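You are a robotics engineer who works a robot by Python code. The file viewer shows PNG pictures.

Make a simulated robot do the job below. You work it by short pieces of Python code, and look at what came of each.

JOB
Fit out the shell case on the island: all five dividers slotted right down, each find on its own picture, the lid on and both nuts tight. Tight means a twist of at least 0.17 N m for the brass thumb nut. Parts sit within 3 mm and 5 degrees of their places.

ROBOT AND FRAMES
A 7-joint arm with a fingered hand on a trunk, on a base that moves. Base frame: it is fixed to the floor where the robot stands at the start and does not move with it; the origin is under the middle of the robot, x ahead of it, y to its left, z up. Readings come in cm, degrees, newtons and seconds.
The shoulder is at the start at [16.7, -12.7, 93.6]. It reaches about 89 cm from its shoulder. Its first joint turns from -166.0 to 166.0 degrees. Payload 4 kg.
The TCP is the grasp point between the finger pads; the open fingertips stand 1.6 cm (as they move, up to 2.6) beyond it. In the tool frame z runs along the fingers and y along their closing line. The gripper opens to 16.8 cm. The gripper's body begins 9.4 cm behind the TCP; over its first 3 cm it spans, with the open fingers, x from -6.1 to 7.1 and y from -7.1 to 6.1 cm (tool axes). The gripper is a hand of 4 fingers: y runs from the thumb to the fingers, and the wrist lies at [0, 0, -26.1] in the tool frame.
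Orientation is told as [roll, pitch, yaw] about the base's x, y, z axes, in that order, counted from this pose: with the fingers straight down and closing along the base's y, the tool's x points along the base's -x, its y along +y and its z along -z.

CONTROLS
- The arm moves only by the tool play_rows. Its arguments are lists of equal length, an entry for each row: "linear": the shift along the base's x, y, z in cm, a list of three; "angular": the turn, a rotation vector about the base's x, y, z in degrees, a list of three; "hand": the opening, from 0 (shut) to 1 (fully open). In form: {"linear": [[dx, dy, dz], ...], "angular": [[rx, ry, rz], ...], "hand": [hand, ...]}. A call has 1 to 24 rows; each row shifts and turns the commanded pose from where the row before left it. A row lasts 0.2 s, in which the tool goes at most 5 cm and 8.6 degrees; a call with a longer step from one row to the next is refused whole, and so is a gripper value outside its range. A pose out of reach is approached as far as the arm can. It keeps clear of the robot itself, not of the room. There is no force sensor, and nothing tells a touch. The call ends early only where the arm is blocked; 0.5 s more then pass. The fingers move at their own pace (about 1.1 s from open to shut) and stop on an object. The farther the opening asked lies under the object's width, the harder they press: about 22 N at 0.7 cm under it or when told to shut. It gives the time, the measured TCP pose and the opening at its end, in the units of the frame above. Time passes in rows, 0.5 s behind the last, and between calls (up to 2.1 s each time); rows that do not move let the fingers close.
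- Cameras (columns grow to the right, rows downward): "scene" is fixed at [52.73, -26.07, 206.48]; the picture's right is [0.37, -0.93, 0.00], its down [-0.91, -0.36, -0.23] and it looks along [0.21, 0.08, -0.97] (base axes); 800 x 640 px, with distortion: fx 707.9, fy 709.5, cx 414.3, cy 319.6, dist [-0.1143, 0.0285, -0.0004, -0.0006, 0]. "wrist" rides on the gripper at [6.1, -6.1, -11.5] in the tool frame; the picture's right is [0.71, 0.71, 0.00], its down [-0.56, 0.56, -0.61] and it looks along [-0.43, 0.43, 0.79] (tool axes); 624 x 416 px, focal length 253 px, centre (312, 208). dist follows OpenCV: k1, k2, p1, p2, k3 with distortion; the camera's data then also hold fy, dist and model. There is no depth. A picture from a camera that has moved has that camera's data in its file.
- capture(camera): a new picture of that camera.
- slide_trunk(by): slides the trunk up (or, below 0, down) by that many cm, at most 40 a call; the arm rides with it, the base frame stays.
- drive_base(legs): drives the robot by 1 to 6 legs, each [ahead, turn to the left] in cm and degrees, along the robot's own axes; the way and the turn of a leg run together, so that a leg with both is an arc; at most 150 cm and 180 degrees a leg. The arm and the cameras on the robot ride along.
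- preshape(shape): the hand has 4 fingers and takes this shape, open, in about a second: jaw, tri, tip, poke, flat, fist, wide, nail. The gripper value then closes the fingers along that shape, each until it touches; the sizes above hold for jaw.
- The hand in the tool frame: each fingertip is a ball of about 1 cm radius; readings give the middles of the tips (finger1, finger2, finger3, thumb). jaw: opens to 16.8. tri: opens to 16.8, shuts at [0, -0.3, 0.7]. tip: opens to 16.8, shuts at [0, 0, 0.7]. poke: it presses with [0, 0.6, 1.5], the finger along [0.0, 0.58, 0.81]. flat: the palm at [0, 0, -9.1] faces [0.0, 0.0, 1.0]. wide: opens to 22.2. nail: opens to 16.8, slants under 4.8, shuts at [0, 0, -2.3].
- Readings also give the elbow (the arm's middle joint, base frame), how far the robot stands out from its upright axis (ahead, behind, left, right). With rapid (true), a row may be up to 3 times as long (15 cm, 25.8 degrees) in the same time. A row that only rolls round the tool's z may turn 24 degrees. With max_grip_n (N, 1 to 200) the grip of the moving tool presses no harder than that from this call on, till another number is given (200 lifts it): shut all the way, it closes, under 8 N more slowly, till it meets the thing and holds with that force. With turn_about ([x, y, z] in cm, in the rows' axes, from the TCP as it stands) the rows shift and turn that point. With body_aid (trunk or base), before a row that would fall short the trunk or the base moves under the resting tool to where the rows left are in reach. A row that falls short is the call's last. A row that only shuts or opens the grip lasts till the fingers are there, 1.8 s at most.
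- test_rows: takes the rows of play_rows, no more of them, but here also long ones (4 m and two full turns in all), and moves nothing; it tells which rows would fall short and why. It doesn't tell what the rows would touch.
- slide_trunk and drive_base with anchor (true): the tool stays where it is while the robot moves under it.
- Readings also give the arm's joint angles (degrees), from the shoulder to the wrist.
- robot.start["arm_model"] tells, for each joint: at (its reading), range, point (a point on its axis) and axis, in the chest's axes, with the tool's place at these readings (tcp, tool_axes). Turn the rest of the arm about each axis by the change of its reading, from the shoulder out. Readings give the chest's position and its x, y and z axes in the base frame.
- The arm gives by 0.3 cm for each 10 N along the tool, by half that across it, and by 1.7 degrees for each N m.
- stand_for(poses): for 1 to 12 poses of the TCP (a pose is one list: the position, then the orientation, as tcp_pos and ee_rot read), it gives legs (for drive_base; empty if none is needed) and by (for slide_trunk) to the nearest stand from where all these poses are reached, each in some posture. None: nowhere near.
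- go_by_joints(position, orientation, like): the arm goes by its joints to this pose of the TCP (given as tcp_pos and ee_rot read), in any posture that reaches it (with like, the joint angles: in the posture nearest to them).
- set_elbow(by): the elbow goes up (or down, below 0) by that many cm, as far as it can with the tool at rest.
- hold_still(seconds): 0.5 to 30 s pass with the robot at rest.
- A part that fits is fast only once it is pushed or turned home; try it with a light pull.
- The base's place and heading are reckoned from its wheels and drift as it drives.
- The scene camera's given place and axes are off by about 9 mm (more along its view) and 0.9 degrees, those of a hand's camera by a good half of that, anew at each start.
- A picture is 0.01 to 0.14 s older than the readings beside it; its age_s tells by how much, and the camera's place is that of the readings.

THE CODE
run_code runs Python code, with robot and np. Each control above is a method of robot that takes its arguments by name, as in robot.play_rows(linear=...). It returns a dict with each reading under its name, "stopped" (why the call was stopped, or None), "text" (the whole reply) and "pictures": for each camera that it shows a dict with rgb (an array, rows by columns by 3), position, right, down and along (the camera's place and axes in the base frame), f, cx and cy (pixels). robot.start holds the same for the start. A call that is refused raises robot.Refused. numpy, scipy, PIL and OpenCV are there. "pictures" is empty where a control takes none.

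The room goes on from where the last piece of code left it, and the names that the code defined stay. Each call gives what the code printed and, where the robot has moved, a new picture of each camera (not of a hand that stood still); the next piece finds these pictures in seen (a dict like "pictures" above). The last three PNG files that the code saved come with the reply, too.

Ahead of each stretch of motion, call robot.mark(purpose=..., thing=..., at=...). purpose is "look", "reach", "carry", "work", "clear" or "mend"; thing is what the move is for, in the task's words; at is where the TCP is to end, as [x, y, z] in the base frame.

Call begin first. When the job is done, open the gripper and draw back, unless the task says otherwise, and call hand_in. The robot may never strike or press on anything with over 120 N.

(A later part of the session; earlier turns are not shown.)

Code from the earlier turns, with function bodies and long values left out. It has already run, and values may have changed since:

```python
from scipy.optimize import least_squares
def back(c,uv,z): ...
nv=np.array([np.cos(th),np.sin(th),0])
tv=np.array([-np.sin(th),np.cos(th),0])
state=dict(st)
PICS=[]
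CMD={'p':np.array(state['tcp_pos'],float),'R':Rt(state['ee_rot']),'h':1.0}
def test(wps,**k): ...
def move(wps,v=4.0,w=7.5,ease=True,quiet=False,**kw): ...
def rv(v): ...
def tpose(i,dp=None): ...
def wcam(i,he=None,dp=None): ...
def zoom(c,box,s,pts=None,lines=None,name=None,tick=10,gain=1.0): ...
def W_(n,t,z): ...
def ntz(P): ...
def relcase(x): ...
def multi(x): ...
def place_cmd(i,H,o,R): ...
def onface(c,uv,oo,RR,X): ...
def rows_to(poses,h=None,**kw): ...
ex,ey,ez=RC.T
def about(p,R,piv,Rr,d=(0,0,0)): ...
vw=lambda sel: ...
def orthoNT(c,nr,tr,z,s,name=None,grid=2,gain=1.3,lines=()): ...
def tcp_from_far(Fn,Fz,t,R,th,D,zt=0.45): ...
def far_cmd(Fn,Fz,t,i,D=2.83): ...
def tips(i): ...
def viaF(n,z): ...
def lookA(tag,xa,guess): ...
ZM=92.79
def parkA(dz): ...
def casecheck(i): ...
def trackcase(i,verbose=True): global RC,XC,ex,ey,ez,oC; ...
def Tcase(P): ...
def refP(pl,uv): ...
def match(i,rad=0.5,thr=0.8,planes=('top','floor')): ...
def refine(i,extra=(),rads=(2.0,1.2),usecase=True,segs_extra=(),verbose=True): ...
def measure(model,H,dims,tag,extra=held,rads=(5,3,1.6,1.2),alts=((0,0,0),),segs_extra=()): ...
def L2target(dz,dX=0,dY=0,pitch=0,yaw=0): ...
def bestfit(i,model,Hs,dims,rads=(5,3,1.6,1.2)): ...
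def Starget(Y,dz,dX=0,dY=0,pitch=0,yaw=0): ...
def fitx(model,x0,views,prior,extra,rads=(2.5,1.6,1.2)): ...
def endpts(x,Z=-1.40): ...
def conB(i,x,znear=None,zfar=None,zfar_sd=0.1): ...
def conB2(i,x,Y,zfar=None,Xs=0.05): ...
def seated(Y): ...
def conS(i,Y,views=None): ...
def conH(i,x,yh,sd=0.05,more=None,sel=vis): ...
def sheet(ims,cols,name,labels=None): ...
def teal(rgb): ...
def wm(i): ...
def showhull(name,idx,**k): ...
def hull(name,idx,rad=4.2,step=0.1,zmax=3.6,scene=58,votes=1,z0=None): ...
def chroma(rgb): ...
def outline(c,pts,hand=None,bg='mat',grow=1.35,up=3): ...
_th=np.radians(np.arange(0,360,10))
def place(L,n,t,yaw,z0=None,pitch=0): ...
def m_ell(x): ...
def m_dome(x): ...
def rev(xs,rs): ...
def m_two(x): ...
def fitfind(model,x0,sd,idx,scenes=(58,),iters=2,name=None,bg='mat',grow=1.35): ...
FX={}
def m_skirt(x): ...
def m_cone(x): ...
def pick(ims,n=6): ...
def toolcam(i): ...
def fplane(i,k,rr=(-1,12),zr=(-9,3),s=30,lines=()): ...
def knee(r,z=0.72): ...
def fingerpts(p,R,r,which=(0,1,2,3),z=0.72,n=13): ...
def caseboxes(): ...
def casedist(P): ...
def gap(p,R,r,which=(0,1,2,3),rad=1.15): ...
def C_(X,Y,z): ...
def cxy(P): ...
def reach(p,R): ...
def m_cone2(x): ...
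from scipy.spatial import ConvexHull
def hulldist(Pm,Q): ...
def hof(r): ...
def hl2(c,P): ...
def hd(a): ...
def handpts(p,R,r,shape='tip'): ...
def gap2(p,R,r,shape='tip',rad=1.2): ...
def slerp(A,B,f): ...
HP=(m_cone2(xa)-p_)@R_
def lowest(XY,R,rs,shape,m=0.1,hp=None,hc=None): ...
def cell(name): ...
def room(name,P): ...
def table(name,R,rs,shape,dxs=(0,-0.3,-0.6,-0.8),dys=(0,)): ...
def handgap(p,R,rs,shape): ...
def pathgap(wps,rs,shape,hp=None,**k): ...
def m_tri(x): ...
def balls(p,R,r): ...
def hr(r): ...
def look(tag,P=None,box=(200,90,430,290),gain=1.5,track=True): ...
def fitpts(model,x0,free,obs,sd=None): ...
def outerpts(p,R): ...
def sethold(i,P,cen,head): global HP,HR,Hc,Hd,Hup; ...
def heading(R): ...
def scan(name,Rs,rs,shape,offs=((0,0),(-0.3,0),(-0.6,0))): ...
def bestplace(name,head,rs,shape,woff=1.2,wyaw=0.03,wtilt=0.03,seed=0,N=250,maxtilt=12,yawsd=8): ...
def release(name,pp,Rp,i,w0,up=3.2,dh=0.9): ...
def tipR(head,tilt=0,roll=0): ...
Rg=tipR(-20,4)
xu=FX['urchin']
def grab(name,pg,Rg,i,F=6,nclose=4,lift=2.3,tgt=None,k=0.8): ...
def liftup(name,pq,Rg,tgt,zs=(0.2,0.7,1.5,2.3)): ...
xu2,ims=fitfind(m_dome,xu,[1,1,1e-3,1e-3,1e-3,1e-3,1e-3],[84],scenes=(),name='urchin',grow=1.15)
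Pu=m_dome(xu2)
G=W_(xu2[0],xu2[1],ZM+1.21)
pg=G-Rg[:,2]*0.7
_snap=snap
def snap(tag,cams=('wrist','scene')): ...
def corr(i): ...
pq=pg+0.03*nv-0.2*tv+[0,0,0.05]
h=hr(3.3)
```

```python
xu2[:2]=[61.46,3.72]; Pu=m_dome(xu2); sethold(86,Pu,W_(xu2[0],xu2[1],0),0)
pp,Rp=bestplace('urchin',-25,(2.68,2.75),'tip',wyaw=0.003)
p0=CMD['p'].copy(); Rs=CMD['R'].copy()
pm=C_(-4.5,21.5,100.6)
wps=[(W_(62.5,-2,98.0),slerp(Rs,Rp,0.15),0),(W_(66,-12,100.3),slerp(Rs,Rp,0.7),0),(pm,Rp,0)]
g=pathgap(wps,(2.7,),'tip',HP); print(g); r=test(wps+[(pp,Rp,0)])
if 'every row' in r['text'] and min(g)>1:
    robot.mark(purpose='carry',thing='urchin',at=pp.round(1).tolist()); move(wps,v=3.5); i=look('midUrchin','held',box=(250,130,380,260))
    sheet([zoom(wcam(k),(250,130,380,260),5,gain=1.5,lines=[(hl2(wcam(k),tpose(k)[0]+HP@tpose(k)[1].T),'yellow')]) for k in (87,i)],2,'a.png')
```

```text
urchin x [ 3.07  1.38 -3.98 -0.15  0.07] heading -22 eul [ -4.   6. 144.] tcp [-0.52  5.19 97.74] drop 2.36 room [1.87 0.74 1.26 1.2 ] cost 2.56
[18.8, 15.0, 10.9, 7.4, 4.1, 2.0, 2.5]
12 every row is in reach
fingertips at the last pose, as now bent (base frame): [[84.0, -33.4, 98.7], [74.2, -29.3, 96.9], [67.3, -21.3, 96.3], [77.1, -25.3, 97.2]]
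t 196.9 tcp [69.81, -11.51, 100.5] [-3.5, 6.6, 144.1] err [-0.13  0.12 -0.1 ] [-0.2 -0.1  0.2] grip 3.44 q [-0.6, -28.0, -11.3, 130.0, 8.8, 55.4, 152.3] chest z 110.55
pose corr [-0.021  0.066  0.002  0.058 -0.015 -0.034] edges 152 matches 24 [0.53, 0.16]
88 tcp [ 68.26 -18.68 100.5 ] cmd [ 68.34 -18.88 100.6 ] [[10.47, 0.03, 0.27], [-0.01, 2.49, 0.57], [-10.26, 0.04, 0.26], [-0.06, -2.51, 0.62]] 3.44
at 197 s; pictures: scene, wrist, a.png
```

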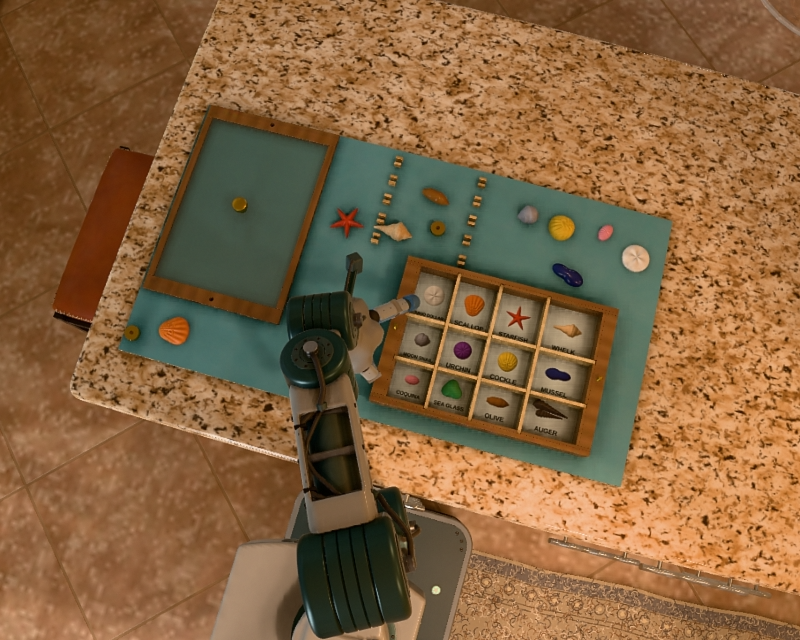

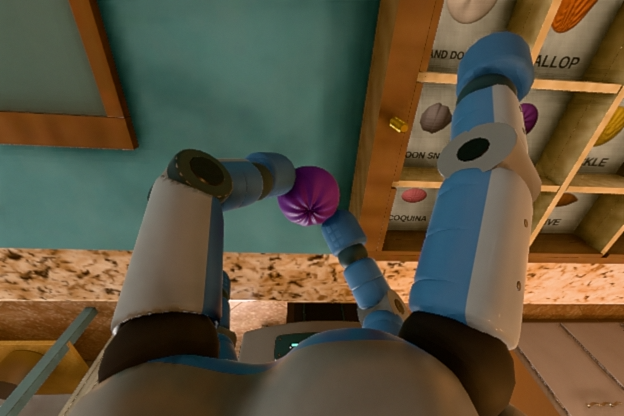

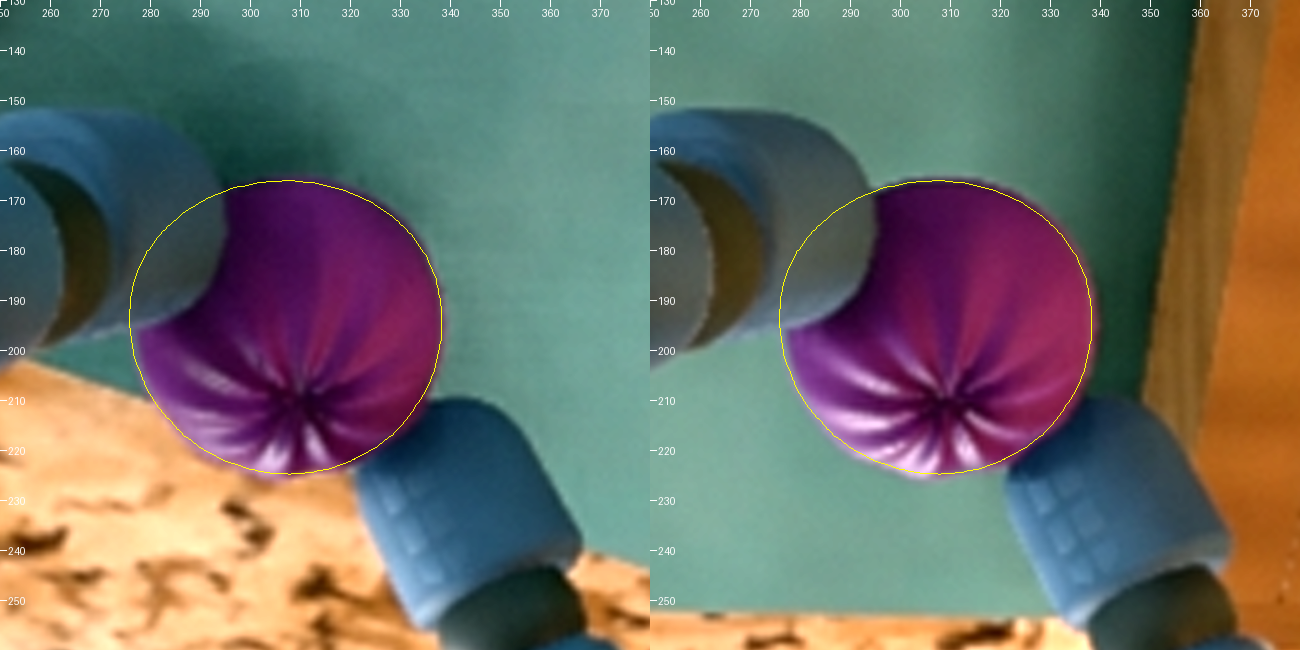

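```python
wps=[(C_(-4.0,13,101.0),Rp,0),(pp+[0,0,2.9]+ey*0.6-ex*0.5,Rp,0),(pp+[0,0,1.5],Rp,0,2)]
g=pathgap(wps,(2.7,),'tip',HP); print(g)
if min(g)>0.5:
    move(wps,v=3.5); i=look('hoverUrchin','held')
    if abs(state['grip_width']-3.44)<0.15:
        release('urchin',pp,Rp,i,3.5); i=look('relUrchin',None,box=(200,70,430,270))
```

```text
[2.0, 1.7, 1.5, 1.2, 1.7, 1.1]
t 198.7 tcp [75.66, -27.32, 99.18] [-3.4, 6.6, 144.1] err [-0.01  0.09 -0.06] [-0.3  0.   0.2] grip 3.43 q [19.8, -21.9, -4.4, 125.9, 3.4, 51.3, 130.5] chest z 110.53
pose corr [-0.062  0.031  0.075 -0.019  0.087 -0.054] edges 276 matches 38 [0.35, 0.3]
89 tcp [ 72.35 -35.05  99.16] cmd [ 72.4  -35.17  99.24] [[10.47, 0.03, 0.27], [-0.01, 2.49, 0.57], [-10.26, 0.04, 0.26], [-0.06, -2.51, 0.62]] 3.43
t 199.6 tcp [75.85, -27.34, 97.74] [-3.3, 6.7, 143.9] err [ 0.13  0.16 -0.06] [-0.4 -0.  -0. ] grip 3.43 q [19.8, -21.7, -2.7, 127.3, 3.2, 48.2, 130.6] chest z 110.53
t 201.1 tcp [75.72, -27.38, 101.04] [-3.3, 6.7, 144.1] err [-0.    0.12  0.04] [-0.4 -0.   0.2] grip 4.45 q [19.4, -21.3, -6.0, 123.6, 3.7, 55.1, 129.9] chest z 110.53
pose corr [-0.025  0.1   -0.013  0.091  0.013 -0.066] edges 250 matches 46 [0.5, 0.23]
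90 tcp [ 72.45 -35.08 100.99] cmd [ 72.43 -35.26 101.  ] [[12.23, -0.02, -1.12], [-0.01, 3.1, 0.63], [-12.1, 0.09, -1.0], [0.11, -3.11, 0.58]] 4.45
at 201 s; pictures: scene, wrist, a.png
```

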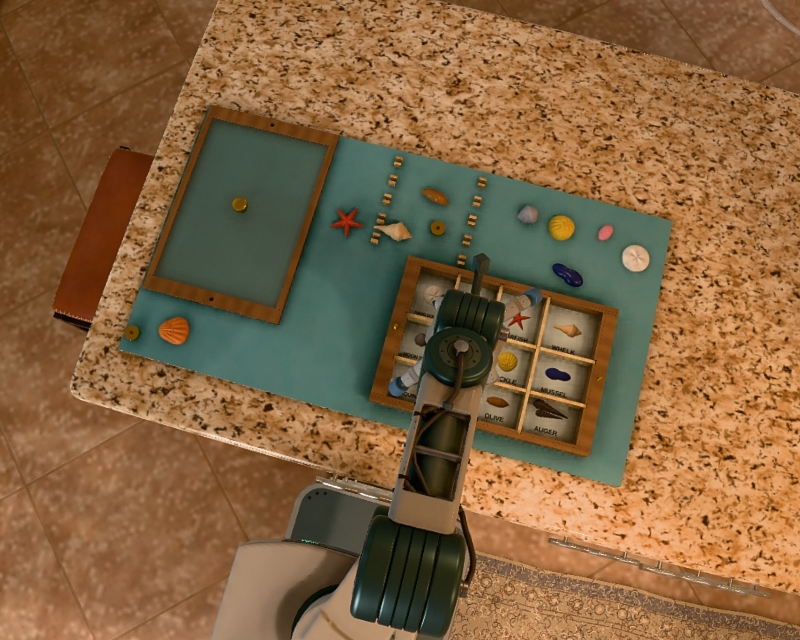

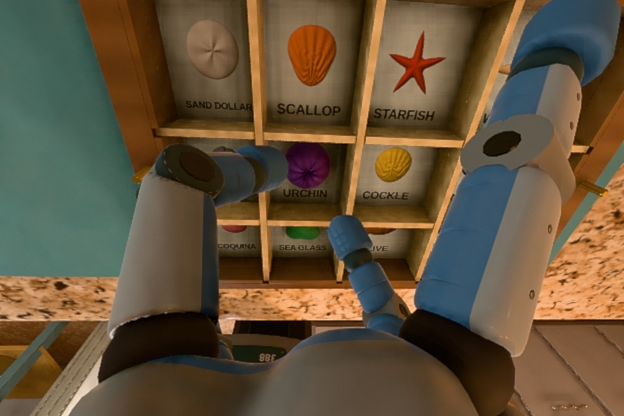

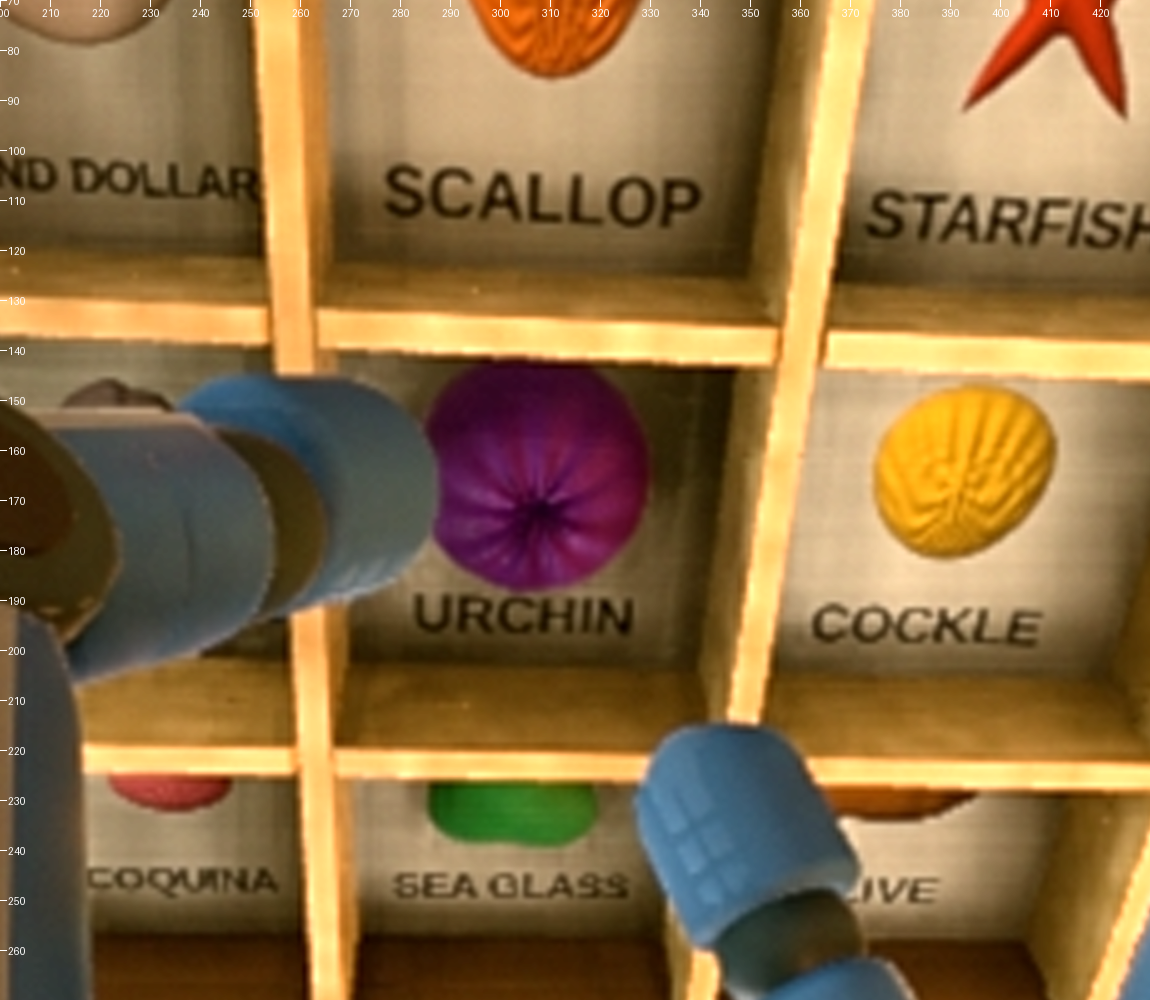

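```python
def m_fan(x): # n,t,yaw,r0,c2,c3,c4,height,skirt,apex shift
    r=x[3]+x[4]*np.cos(2*_th)+x[5]*np.cos(3*_th)+x[6]*np.cos(4*_th); O=np.stack([r*np.cos(_th),r*np.sin(_th),0*r],1)
    L=[O]+[O*np.cos(p)+[x[9]*(1-np.cos(p)),0,abs(x[8])+abs(x[7])*np.sin(p)] for p in np.radians(np.arange(0,91,10))]
    return place(np.concatenate(L),*x[:3])
FX['scallop'],ims=fitfind(m_fan,[63.6,10.7,95,2.35,0.1,0.15,0,1.0,0.1,0],[1,1,20,.4,.3,.3,.2,.5,.3,.7],[0,1,82,83,84,85,86,87],scenes=(81,),name='scallop',grow=1.2); allim=pick(ims)
def m_cyl(x): return place(np.array([[x[3]*np.cos(t),x[3]*np.sin(t),z] for t in _th for z in (0,x[4])]),*x[:3])
FX['nut2'],ims=fitfind(m_cyl,[61.4,17.6,0,1.25,1.1],[1,1,1e-3,.3,.5],[82,84,85,87],scenes=(81,),name='nut2',grow=1.2); allim+=pick(ims)
FX['nut1'],ims=fitfind(m_cyl,[91.6,-26.1,0,1.25,1.1],[1,1,1e-3,.3,.5],[4,5,6,17,18,29,31,45,26,72],scenes=(81,),name='nut1',grow=1.2); allim+=pick(ims)
sheet(allim,6,'a.png')
sheet([zoom(wcam(88),(0,0,220,200),4,gain=1.5),zoom(wcam(86),(120,50,270,180),6,gain=1.3)],2,'b.png')
```

```text
scallop [ 63.74  11.05 102.4    2.36   0.14   0.18   0.02   0.61   0.23   0.21] [(0, 36, 0.4), (1, 36, 0.3), (82, 27, 0.2), (83, 26, 0.2), (84, 32, 0.3), (85, 31, 0.1), (86, 25, 0.2), (87, 33, 0.2), ('s81', 36, 0.3)]
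nut2 [61.26 17.79  0.    1.2   0.9 ] [(82, 21, 0.3), (84, 18, 0.2), (85, 20, 0.4), (87, 16, 0.4), ('s81', 25, 1.4)]
nut1 [ 91.64 -26.14   0.     1.11   1.19] [(4, 24, 0.6), (5, 36, 0.6), (6, 25, 0.9), (17, 22, 1.0), (18, 7, 1.2), (31, 10, 0.6), (45, 20, 0.5), (72, 31, 0.6), ('s81', 36, 0.4)]
at 201 s; pictures: a.png, b.png
```

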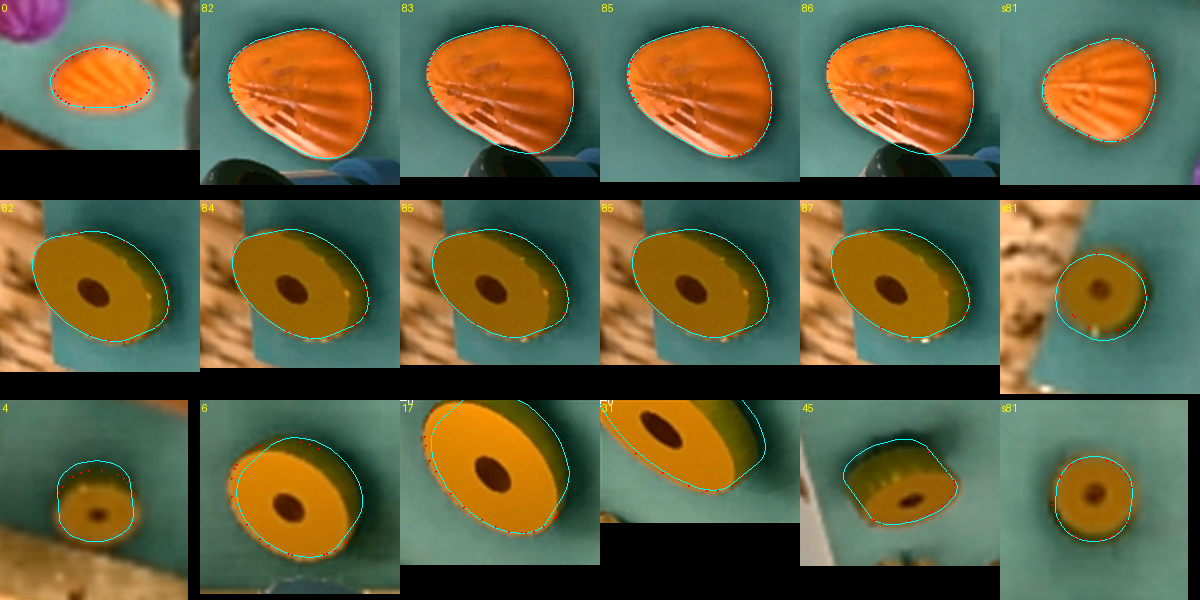

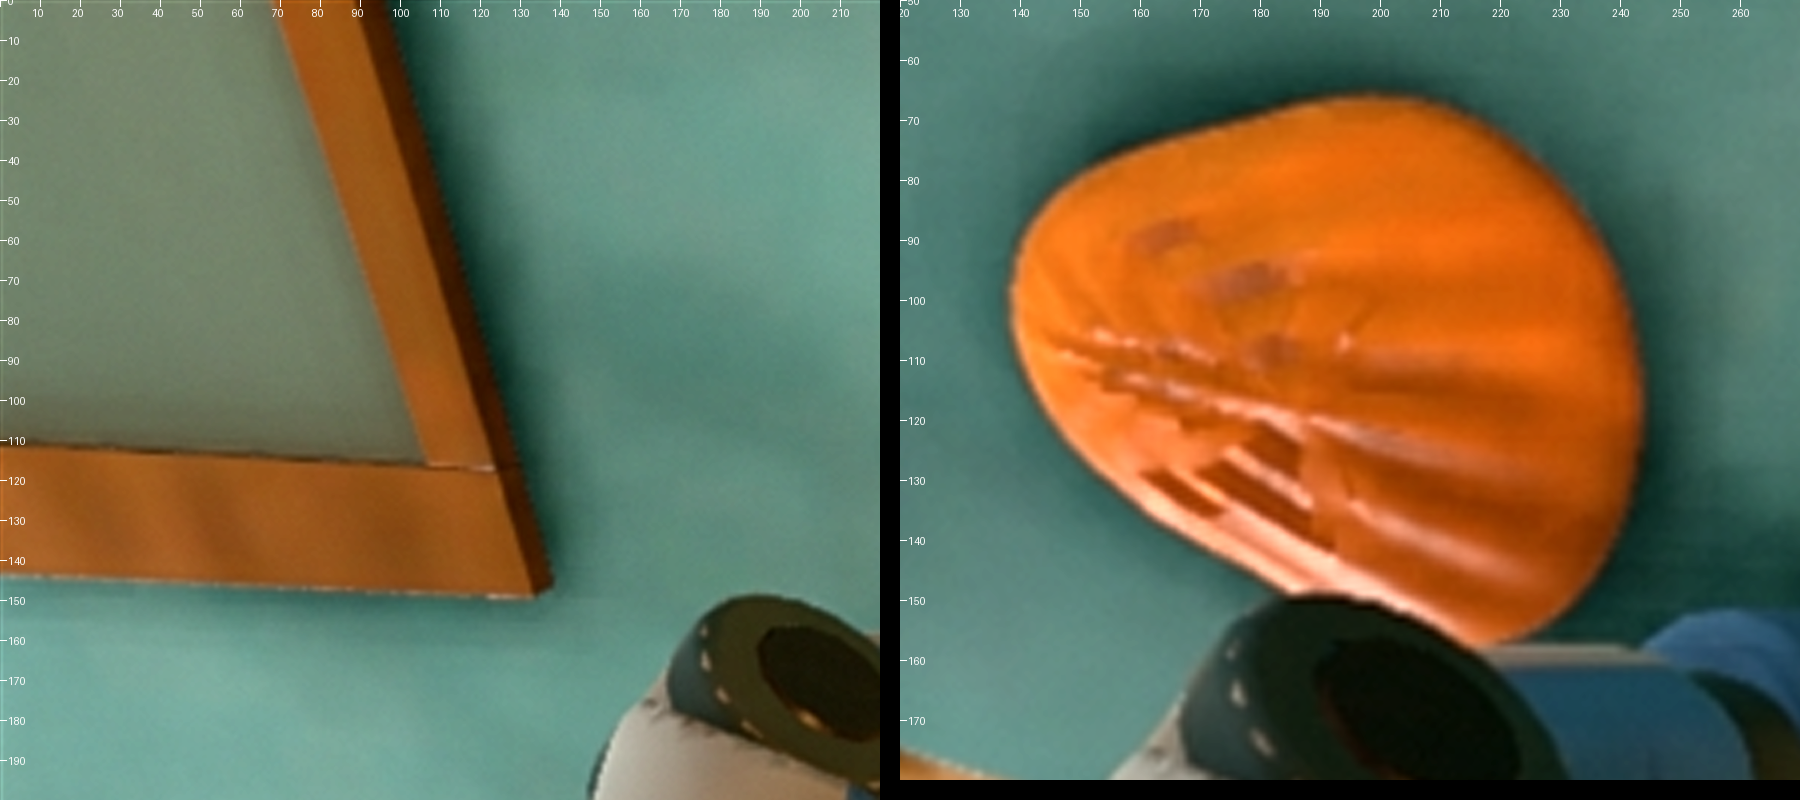

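```python
xs=FX['scallop'].copy(); Ps=m_fan(xs); Cs=W_(xs[0],xs[1],0)
c=wcam(88); A=back(c,(138,146),ZM); print('lid corner',ntz(A)); 
for z in (0.6,0.8,1.0): print(z,ntz(back(c,(133,149.5),ZM+z)))
print('near edge',[ntz(back(wcam(k),uv,ZM)) for k,uv in ((82,(250,192)),(82,(420,250.5)),(87,(260,202.5)),(87,(375,242)))])
def vpose(P,C,head,r,gapv=0.3,tilt=0,hgt=1.27):
    R=tipR(head,tilt); E=ConvexHull(P).equations
    def f(y):
        G=C+hd(head)*y[0]+hd(head+90)*y[1]; G[2]=ZM+hgt; T=balls(G-R[:,2]*0.7,R,r); return (T@E[:,:3].T+E[:,3]).max(1)-0.92-gapv
    y=least_squares(f,[3,0]).x; G=C+hd(head)*y[0]+hd(head+90)*y[1]; G[2]=ZM+hgt; return G-R[:,2]*0.7,R,y
for hh in (-18,-12,-6,0):
    print(hh,[vpose(Ps,Cs,hh,r,g_)[2].round(2) for r in (1.7,2.0) for g_ in (0.3,0)])
```

```text
lid corner [69.15 -5.19 92.79]
0.6 [69.05 -5.1  93.39]
0.8 [69.12 -5.23 93.59]
1.0 [69.19 -5.36 93.79]
near edge [array([58.31,  7.2 , 92.79]), array([58.3 , -9.54, 92.79]), array([58.42,  6.15, 92.79]), array([58.34, -4.17, 92.79])]
-18 [array([ 2.55, -0.13]), array([ 1.86, -0.12]), array([ 2.27, -0.14]), array([ 1.47, -0.12])]
-12 [array([ 2.54, -0.19]), array([ 1.85, -0.16]), array([ 2.26, -0.18]), array([ 1.48, -0.14])]
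-6 [array([ 2.52, -0.23]), array([ 1.84, -0.19]), array([ 2.25, -0.21]), array([ 1.51, -0.13])]
0 [array([ 2.51, -0.28]), array([ 1.85, -0.21]), array([ 2.25, -0.23]), array([ 1.55, -0.12])]
at 201 s; pictures: none, as the robot has not moved
```

```python
r0=1.8; h=hr(r0); pv,Rv,y=vpose(Ps,Cs,-10,r0,0.3,tilt=1); bias_=0.03*nv-0.17*tv+[0,0,0.06]
pv=pv+bias_; Re=tipR(0,3); pe=W_(59.35,ntz(pv)[1]+0.5,pv[2]); print(ntz(pv),ntz(pe))
p0=CMD['p'].copy(); Rs=CMD['R'].copy()
wps=[(p0+[0,0,1.0]+tv*2,Rs,h),(W_(68,-14,101.8),slerp(Rs,Rv,0.6),h),(pv+[0,0,4.2]-tv*2.5,Rv,h),(pv+[0,0,1.2],Rv,h,2.2),(pv,Rv,h,0.7)]
g=pathgap(wps,(3.2,),'tip'); print(g); r=test(wps+[(pe,Re,h)])
if 'every row' in r['text'] and min(g)>1:
    robot.mark(purpose='reach',thing='scallop',at=pv.round(1).tolist()); move(wps); i=look('preScallop',Ps)
```

```text
[66.13 10.26 94.82] [59.35 10.76 94.82]
[2.7, 2.4, 1.8, 3.2, 3.5, 5.5, 8.4, 11.8, 14.9, 18.0, 21.4, 24.5, 25.5, 26.2, 26.2, 26.1]
18 every row is in reach
fingertips at the last pose, as now bent (base frame): [[69.9, 18.3, 96.6], [58.2, 13.9, 94.0], [45.7, 15.7, 95.1], [57.5, 20.1, 94.1]]
t 204.6 tcp [64.59, 17.29, 94.75] [-0.2, 0.9, 176.2] err [-0.11  0.18 -0.07] [0.2 0.1 0.2] grip 1.68 q [-23.6, -30.1, 25.7, 95.6, 1.5, 58.1, 151.7] chest z 110.57
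pose corr [-0.02   0.068 -0.064  0.008  0.043 -0.048] edges 99 matches 13 [0.51, 0.17]
91 tcp [66.06 10.48 94.64] cmd [66.13 10.26 94.82] [[12.48, -0.04, -1.29], [-0.01, 1.83, 0.58], [-12.37, 0.02, -1.28], [0.01, -1.84, 0.66]] 1.68
at 205 s; pictures: scene, wrist, a.png
```

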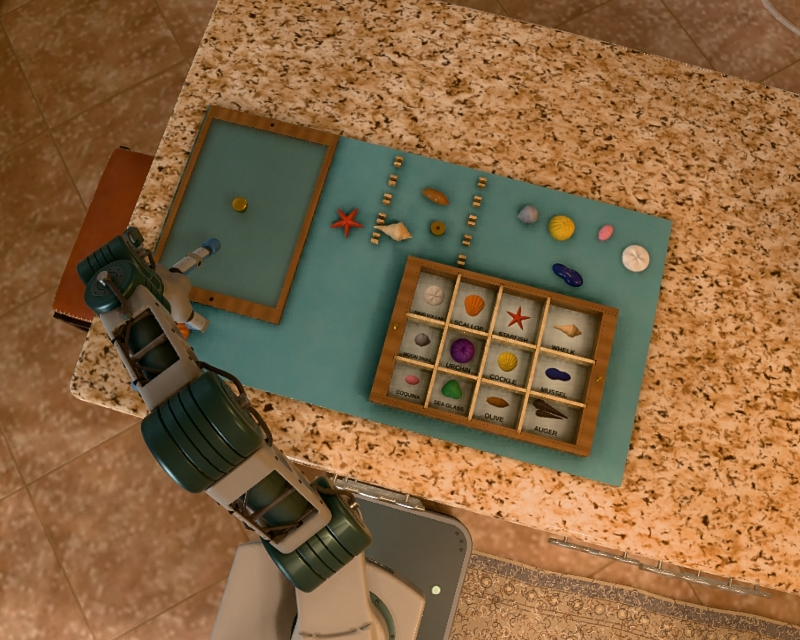

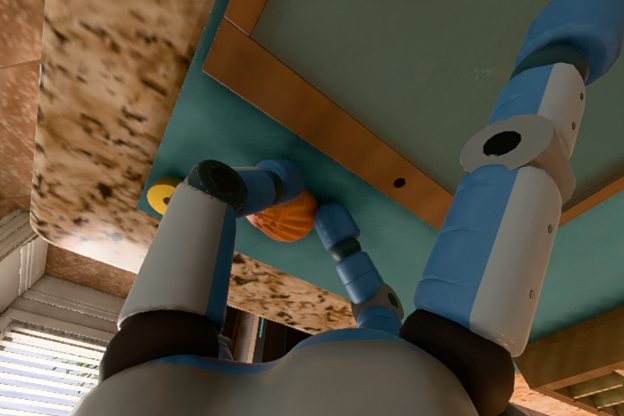

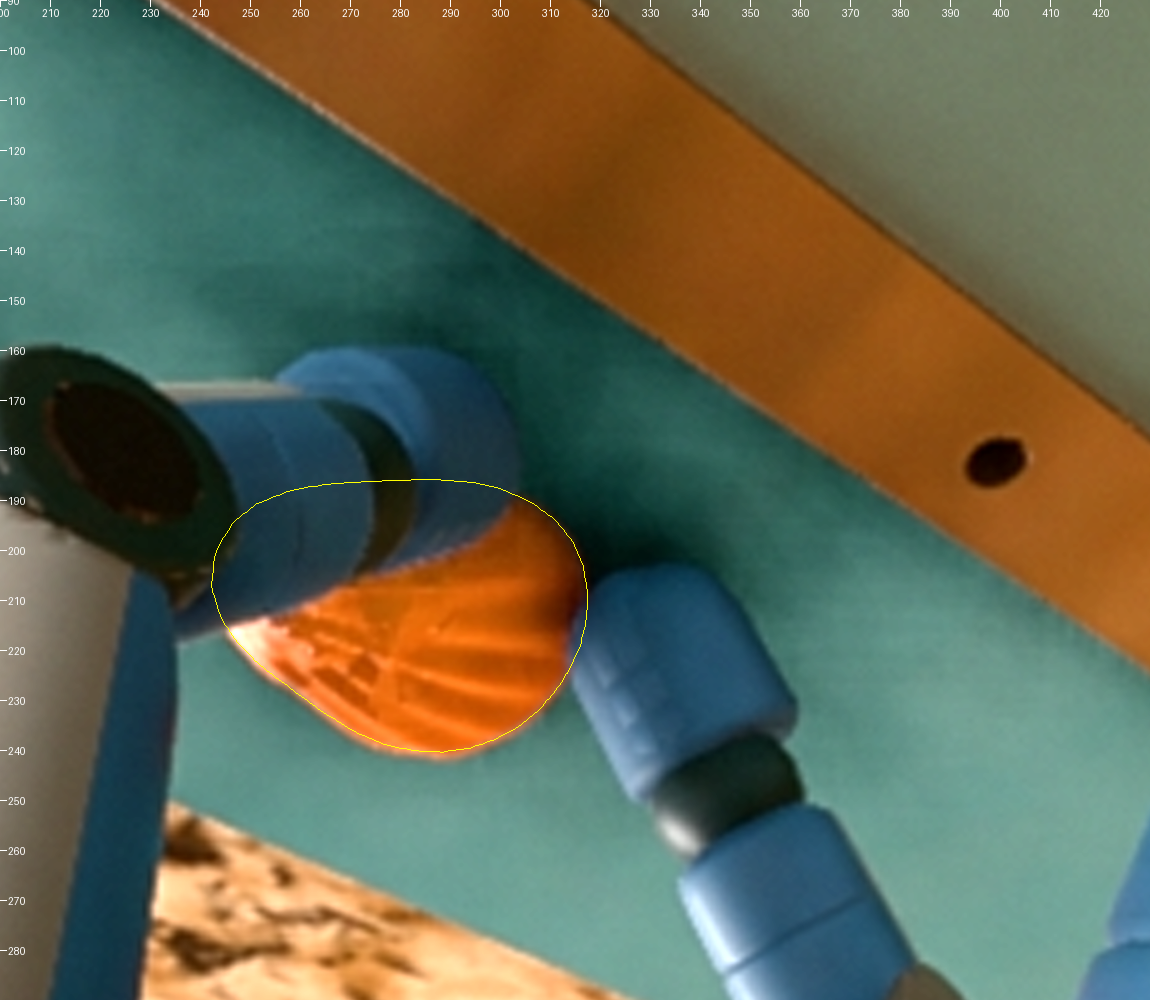

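```python
pe=W_(59.5,10.75,94.9)
robot.mark(purpose='work',thing='scallop',at=pe.round(1).tolist())
move([(pv-nv*0.5+[0,0,0.08],slerp(Rv,Re,0.05),None,0.6),(pe+nv*1.5,Re,None,1.2),(pe,Re,None,0.7)])
i=look('pushScallop',None,box=(200,140,400,300))
```

```text
t 206.5 tcp [57.98, 16.84, 94.81] [-0.3, 3.2, -173.9] err [-0.07 -0.07 -0.09] [ 0.3 -0.2  0.1] grip 1.92 q [-25.6, -38.0, 17.3, 108.2, 4.5, 52.7, 149.1] chest z 110.57
pose corr [-0.067  0.113 -0.054  0.098  0.027 -0.089] edges 41 matches 9 [0.15, 0.37]
92 tcp [59.36 10.83 94.73] cmd [59.5  10.75 94.9 ] [[12.48, -0.04, -1.29], [-0.01, 1.83, 0.58], [-12.37, 0.02, -1.28], [-0.08, -1.79, 0.58]] 1.92
at 207 s; pictures: scene, wrist, a.png
```

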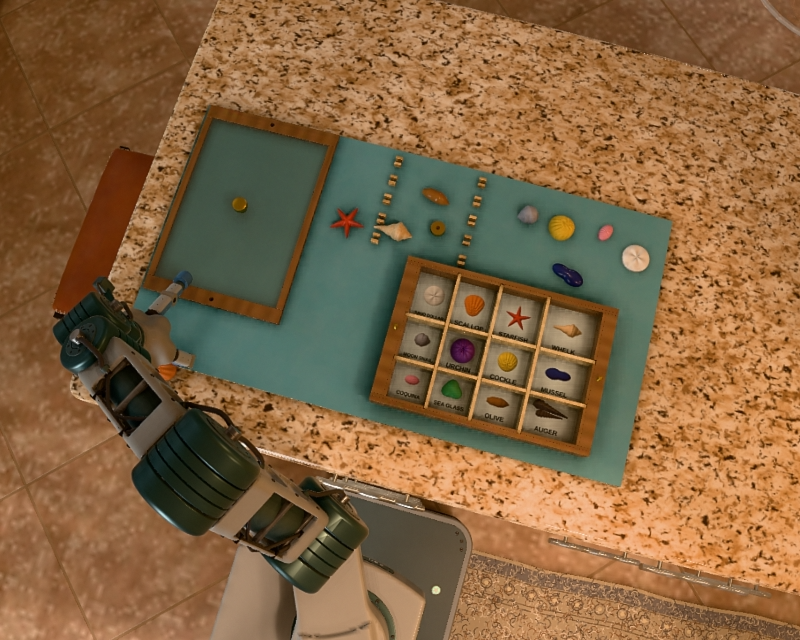

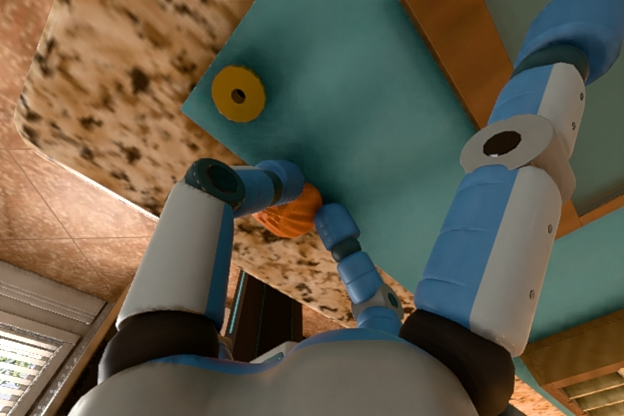

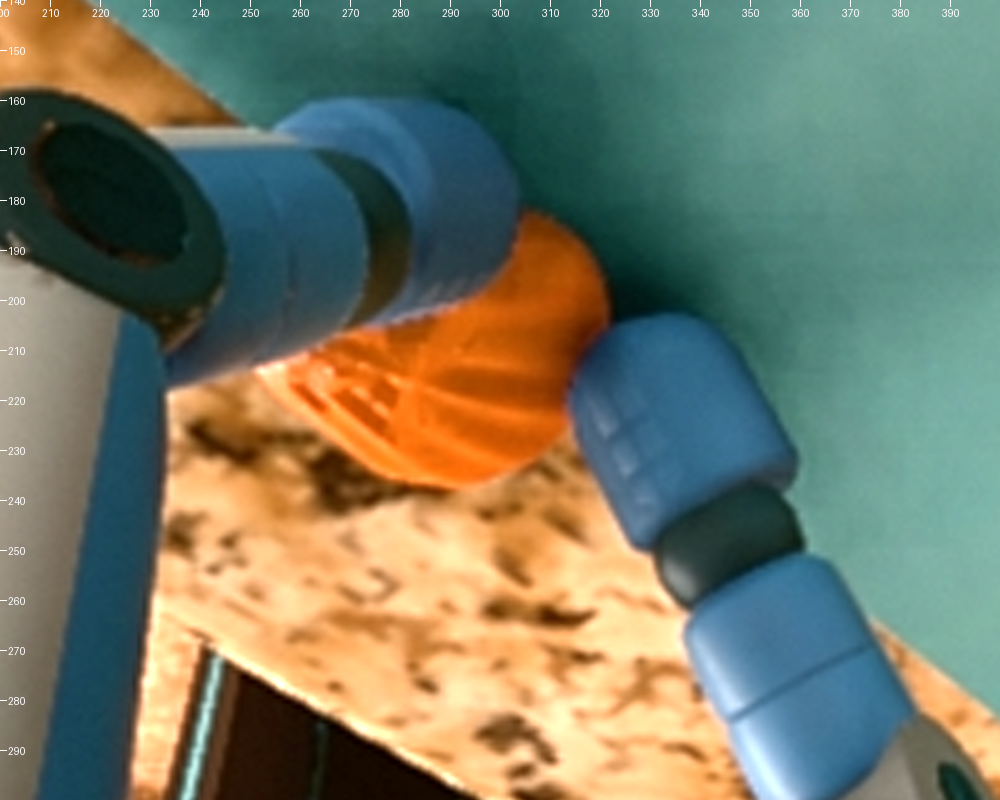

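```python
def leanmodel(model,xshape,edgeP,out):
    """x = n,t,yaw,lean; tips about the mat's edge (a point edgeP, outward unit vector out)"""
    ax=np.cross([0,0,1],out)
    def m(x):
        P=model(np.concatenate([x[:3],xshape[3:]])); return edgeP+(P-edgeP)@rv(ax*x[3]).T
    return m
c=wcam(92); print([ntz(back(c,uv,ZM)) for uv in ((218,140),(243,164),(378,266),(399,283))])
ml=leanmodel(m_fan,xs,W_(58.33,0,ZM),-nv)
pts=[(252,215),(262,225),(273,234),(285,237.3),(296,237),(305,232.5),(313,225.5),(321.8,203),(320,193),(314,185.5),(305,182)]
for l0 in (0,18):
    x=fitpts(ml,[57.5,11,112,l0],[0,1,2,3],[(c,pts)]); print(x, 'lowest',ml(x)[:,2].min()-91.83)
xl=x; Ps=ml(xl)
zoom(c,(200,140,400,300),5,lines=[(hl2(c,Ps),'yellow')],name='a.png',gain=1.4)
```

```text
[array([58.34, 16.97, 92.79]), array([58.11, 15.07, 92.79]), array([58.32,  1.58, 92.79]), array([58.28, -1.63, 92.79])]
[ 57.56  11.12 105.27] [ 0.2 -0.1  0.2 -0.3  0.3 -0.1 -0.2 -0.3  0.4  0.4 -0.6  0.   0.  -0.1 -0.1]
[ 57.56194653  11.11792622 105.27125234  -3.85685423] lowest 0.8500410091248938
[ 57.56  11.12 105.29] [ 0.2 -0.1  0.2 -0.3  0.3 -0.1 -0.2 -0.3  0.4  0.5 -0.6  0.   0.  -0.1 -0.4]
[ 57.56172872  11.11763887 105.29085976  -3.83366546] lowest 0.8507111555394857
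at 207 s; pictures: a.png
```

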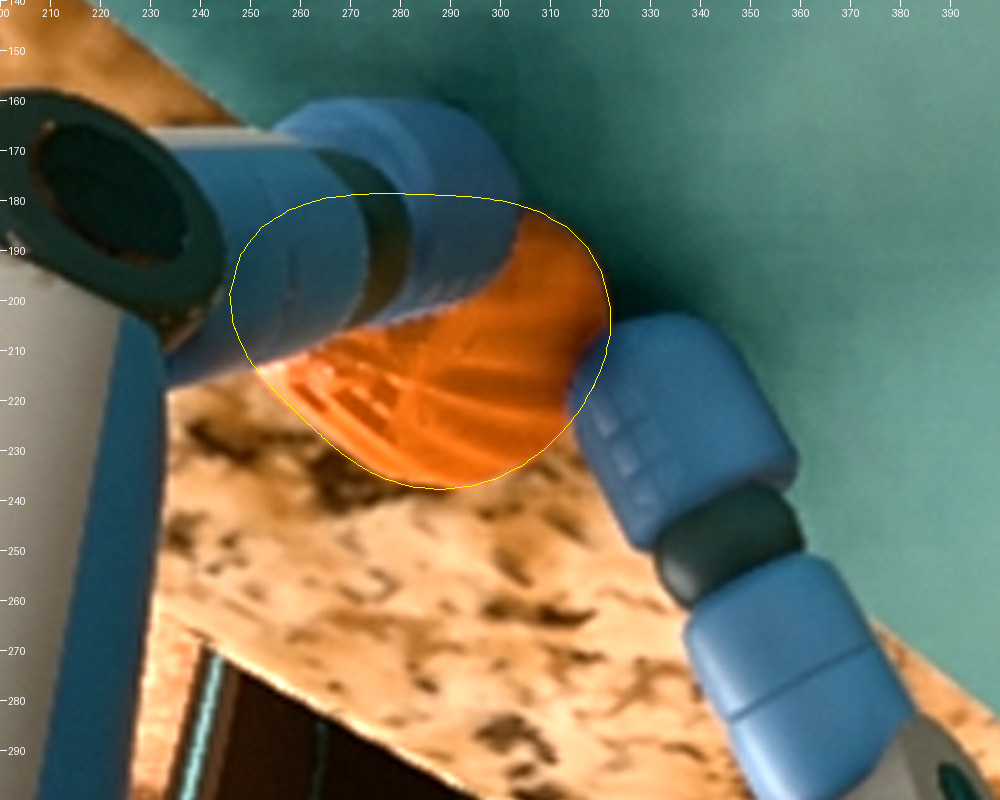

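```python
r0=4.05; h=hr(r0); Rg=tipR(0,11); p0=CMD['p'].copy(); Rs=CMD['R'].copy()
G=W_(57.0,11.3,ZM+0.27); pg=G-Rg[:,2]*0.7; ph=pg+[0,0,1.35]+nv*0.1-tv*0.1
robot.mark(purpose='reach',thing='scallop',at=pg.round(1).tolist())
rows_to([(p0+[0,0,0.05],Rs,h*0.7),(p0+[0,0,0.15],Rs,h),(p0+[0,0,0.2]+tv*0.2,slerp(Rs,Rg,0.15),h),(p0+(ph-p0)*0.4+[0,0,0.1],slerp(Rs,Rg,0.5),h),(p0+(ph-p0)*0.8,slerp(Rs,Rg,0.85),h),(ph,Rg,h)])
xl2=xl.copy(); xl2[3]=18
i=look('leanScallop',ml(xl2),box=(220,110,420,270))
```

```text
t 208.7 tcp [55.3, 17.13, 95.09] [-0.1, 11.0, -173.8] err [-0.18  0.04 -0.01] [0.1 0.  0.2] grip 6.11 q [-29.8, -44.1, 12.7, 115.3, 15.7, 47.6, 151.2] chest z 110.57
pose corr [-0.007  0.104 -0.048 -0.012  0.005 -0.012] edges 30 matches 7 [0.31, 0.42]
93 tcp [56.79 11.32 94.99] cmd [56.97 11.2  95.1 ] [[12.48, -0.04, -1.29], [0.0, 3.93, 0.7], [-12.37, 0.02, -1.28], [0.04, -4.1, 0.7]] 6.11
at 209 s; pictures: scene, wrist, a.png
```

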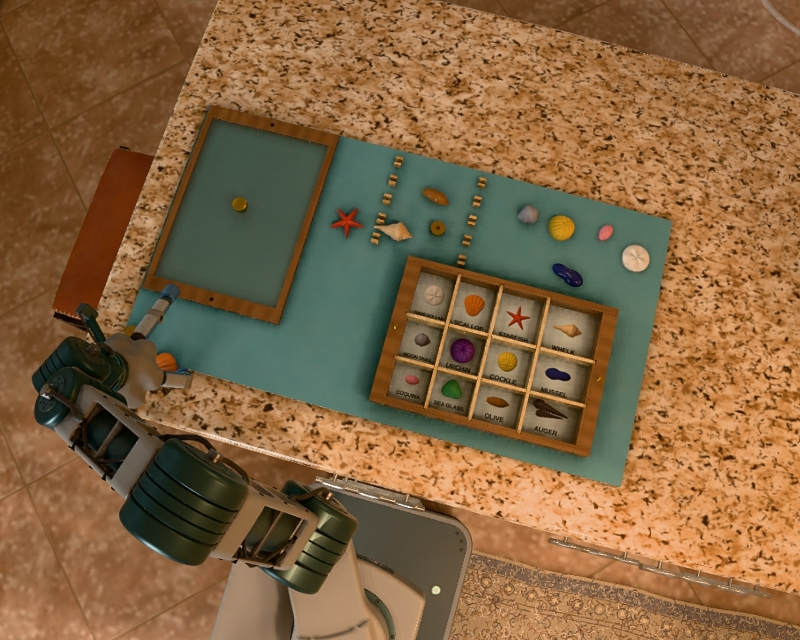

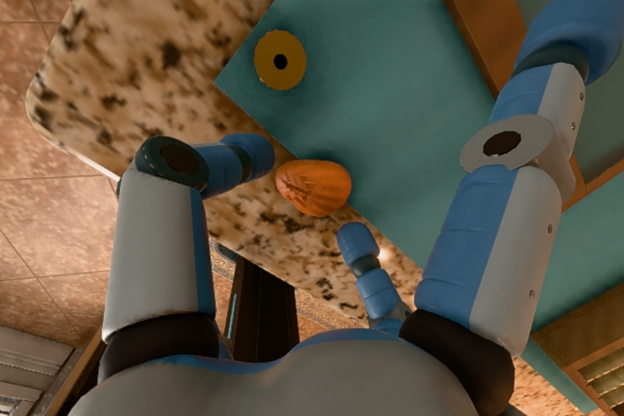

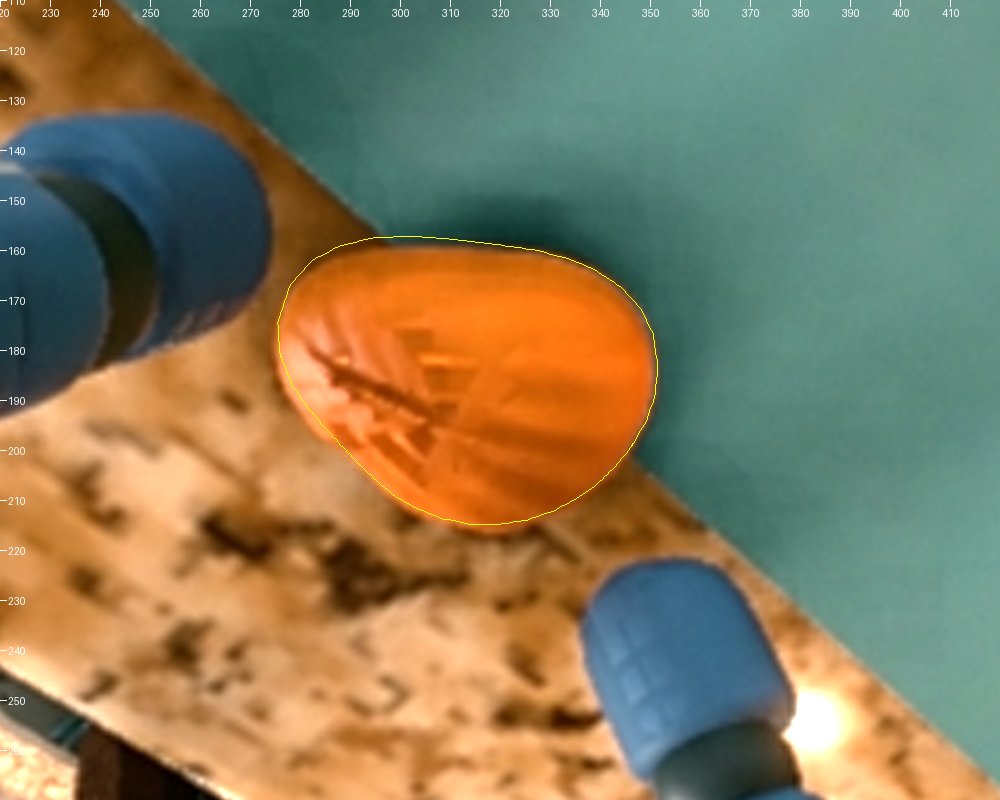

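```python
def contacts(P,G,ax,R_=0.92):
    """two balls closing along ax through G: half distances, and angles between each contact normal and the line of contacts"""
    out=[]
    V=P[ConvexHull(P).vertices]
    for s in (1,-1):
        def near(q):
            from scipy.optimize import nnls
            A=np.vstack([(V-q).T,50*np.ones(len(V))]); w_,_=nnls(A,np.array([0,0,0,50.])); return w_@V/w_.sum()
        lo,hi=0.0,7.0
        for _ in range(16):
            m=(lo+hi)/2; q=G+s*ax*m
            if np.linalg.norm(near(q)-q)>R_: hi=m
            else: lo=m
        q=G+s*ax*hi; cp=near(q); out.append((hi,cp,(q-cp)/np.linalg.norm(q-cp)))
    L=out[0][1]-out[1][1]; L/=np.linalg.norm(L)
    return [round(o[0],2) for o in out],[round(float(np.degrees(np.arccos(s*o[2]@L))),1) for s,o in zip((1,-1),out)]
c=wcam(93); pts=[(274.5,177),(277,186),(286,198),(300,210.5),(312,216),(322,216),(334,210.5),(346,199),(351,186),(348,172),(338,163.5),(322,160),(304,159),(288,160.5),(279,166)]
xl=fitpts(ml,[57.45,11.1,107,18],[0,1,2,3],[(c,pts)]); print(xl,'lowest',ml(xl)[:,2].min()-91.83); Ps=ml(xl)
for hh in (-5,0,5):
  for n_ in (56.6,56.8,57.0,57.2): print(hh,n_,contacts(Ps,W_(n_,11.3,93.05),hd(hh+90)))
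```

```text
[ 57.51  11.1  107.99] [ 0.3 -0.2 -0.4 -0.3  0.6  0.5 -0.5 -0.3  0.1  0.4  0.2 -0.4 -0.5  0.1  0.4  0.  -0.   0.  -0. ]
[ 57.51006875  11.09597549 107.99046016  16.55526193] lowest 0.11823362180683716
-5 56.6 ([3.27, 3.23], [25.0, 32.7])
-5 56.8 ([3.29, 3.3], [19.5, 29.1])
-5 57.0 ([3.28, 3.37], [20.8, 24.7])
-5 57.2 ([3.27, 3.41], [18.6, 19.4])
0 56.6 ([3.18, 3.32], [27.4, 29.4])
0 56.8 ([3.23, 3.38], [24.1, 22.9])
0 57.0 ([3.28, 3.41], [19.2, 20.6])
0 57.2 ([3.28, 3.44], [21.7, 21.0])
5 56.6 ([3.1, 3.41], [33.3, 21.6])
5 56.8 ([3.17, 3.44], [27.4, 22.2])
5 57.0 ([3.22, 3.47], [23.0, 21.9])
5 57.2 ([3.27, 3.47], [19.2, 17.6])
at 209 s; pictures: none, as the robot has not moved
```

```python
def pinch(name,pg,Rg,i,F=5,nclose=3,press=0.3,k=0.85):
    pq=pg+corr(i)*k; dz=CMD['p'][2]-pq[2]
    rows_to([(pq+[0,0,z],Rg) for z in (2.6,1.7,0.9,0.3,0) if z<dz-0.3]); print(state['fingertips'])
    rows=[(pq,Rg,0.0)]*nclose
    rows_to(rows,max_grip_n=F); print(state['fingertips'])
    if press: rows_to([(pq-[0,0,press*0.6],Rg,0.0),(pq-[0,0,press],Rg,0.0)])
    return pq
Rg=tipR(1,11); G=W_(57.15,11.22,93.02); pg=G-Rg[:,2]*0.7
pq=pinch('scallop',pg,Rg,93,F=6,press=0.25)
i=look('gripScallop',Ps,box=(220,110,420,270))
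```

```text
t 209.6 tcp [55.55, 17.16, 93.95] [-0.2, 11.0, -172.9] err [-0.14  0.13  0.16] [0.2 0.  0.1] grip 6.15 q [-29.3, -44.0, 14.2, 116.1, 14.8, 45.1, 150.7] chest z 110.58
[[12.48, -0.04, -1.29], [-0.08, 4.09, 0.73], [-12.37, 0.02, -1.28], [0.06, -3.98, 0.76]]
t 210.7 tcp [55.53, 17.13, 93.98] [-0.2, 11.0, -172.9] err [-0.16  0.1   0.19] [0.2 0.  0.1] grip 4.41 q [-29.3, -44.0, 14.1, 116.2, 14.8, 45.2, 150.7] chest z 110.57
[[12.35, -0.01, -1.2], [0.02, 3.33, 0.77], [-12.37, 0.02, -1.28], [-0.01, -3.08, 0.73]]
t 211.6 tcp [55.54, 17.13, 93.92] [-0.1, 11.1, -172.9] err [-0.15  0.1   0.38] [ 0.1 -0.1  0.1] grip 4.51 q [-29.4, -44.0, 14.3, 116.1, 14.9, 45.0, 150.7] chest z 110.58
pose corr [-0.04   0.032 -0.105 -0.043  0.038  0.006] edges 26 matches 6 [0.48, 0.4]
94 tcp [57.02 11.2  93.72] cmd [57.17 11.12 93.54] [[10.63, 0.0, 0.09], [0.01, 3.18, 0.67], [-10.56, -0.01, 0.07], [-0.03, -3.09, 0.55]] 4.51
at 212 s; pictures: scene, wrist, a.png
```

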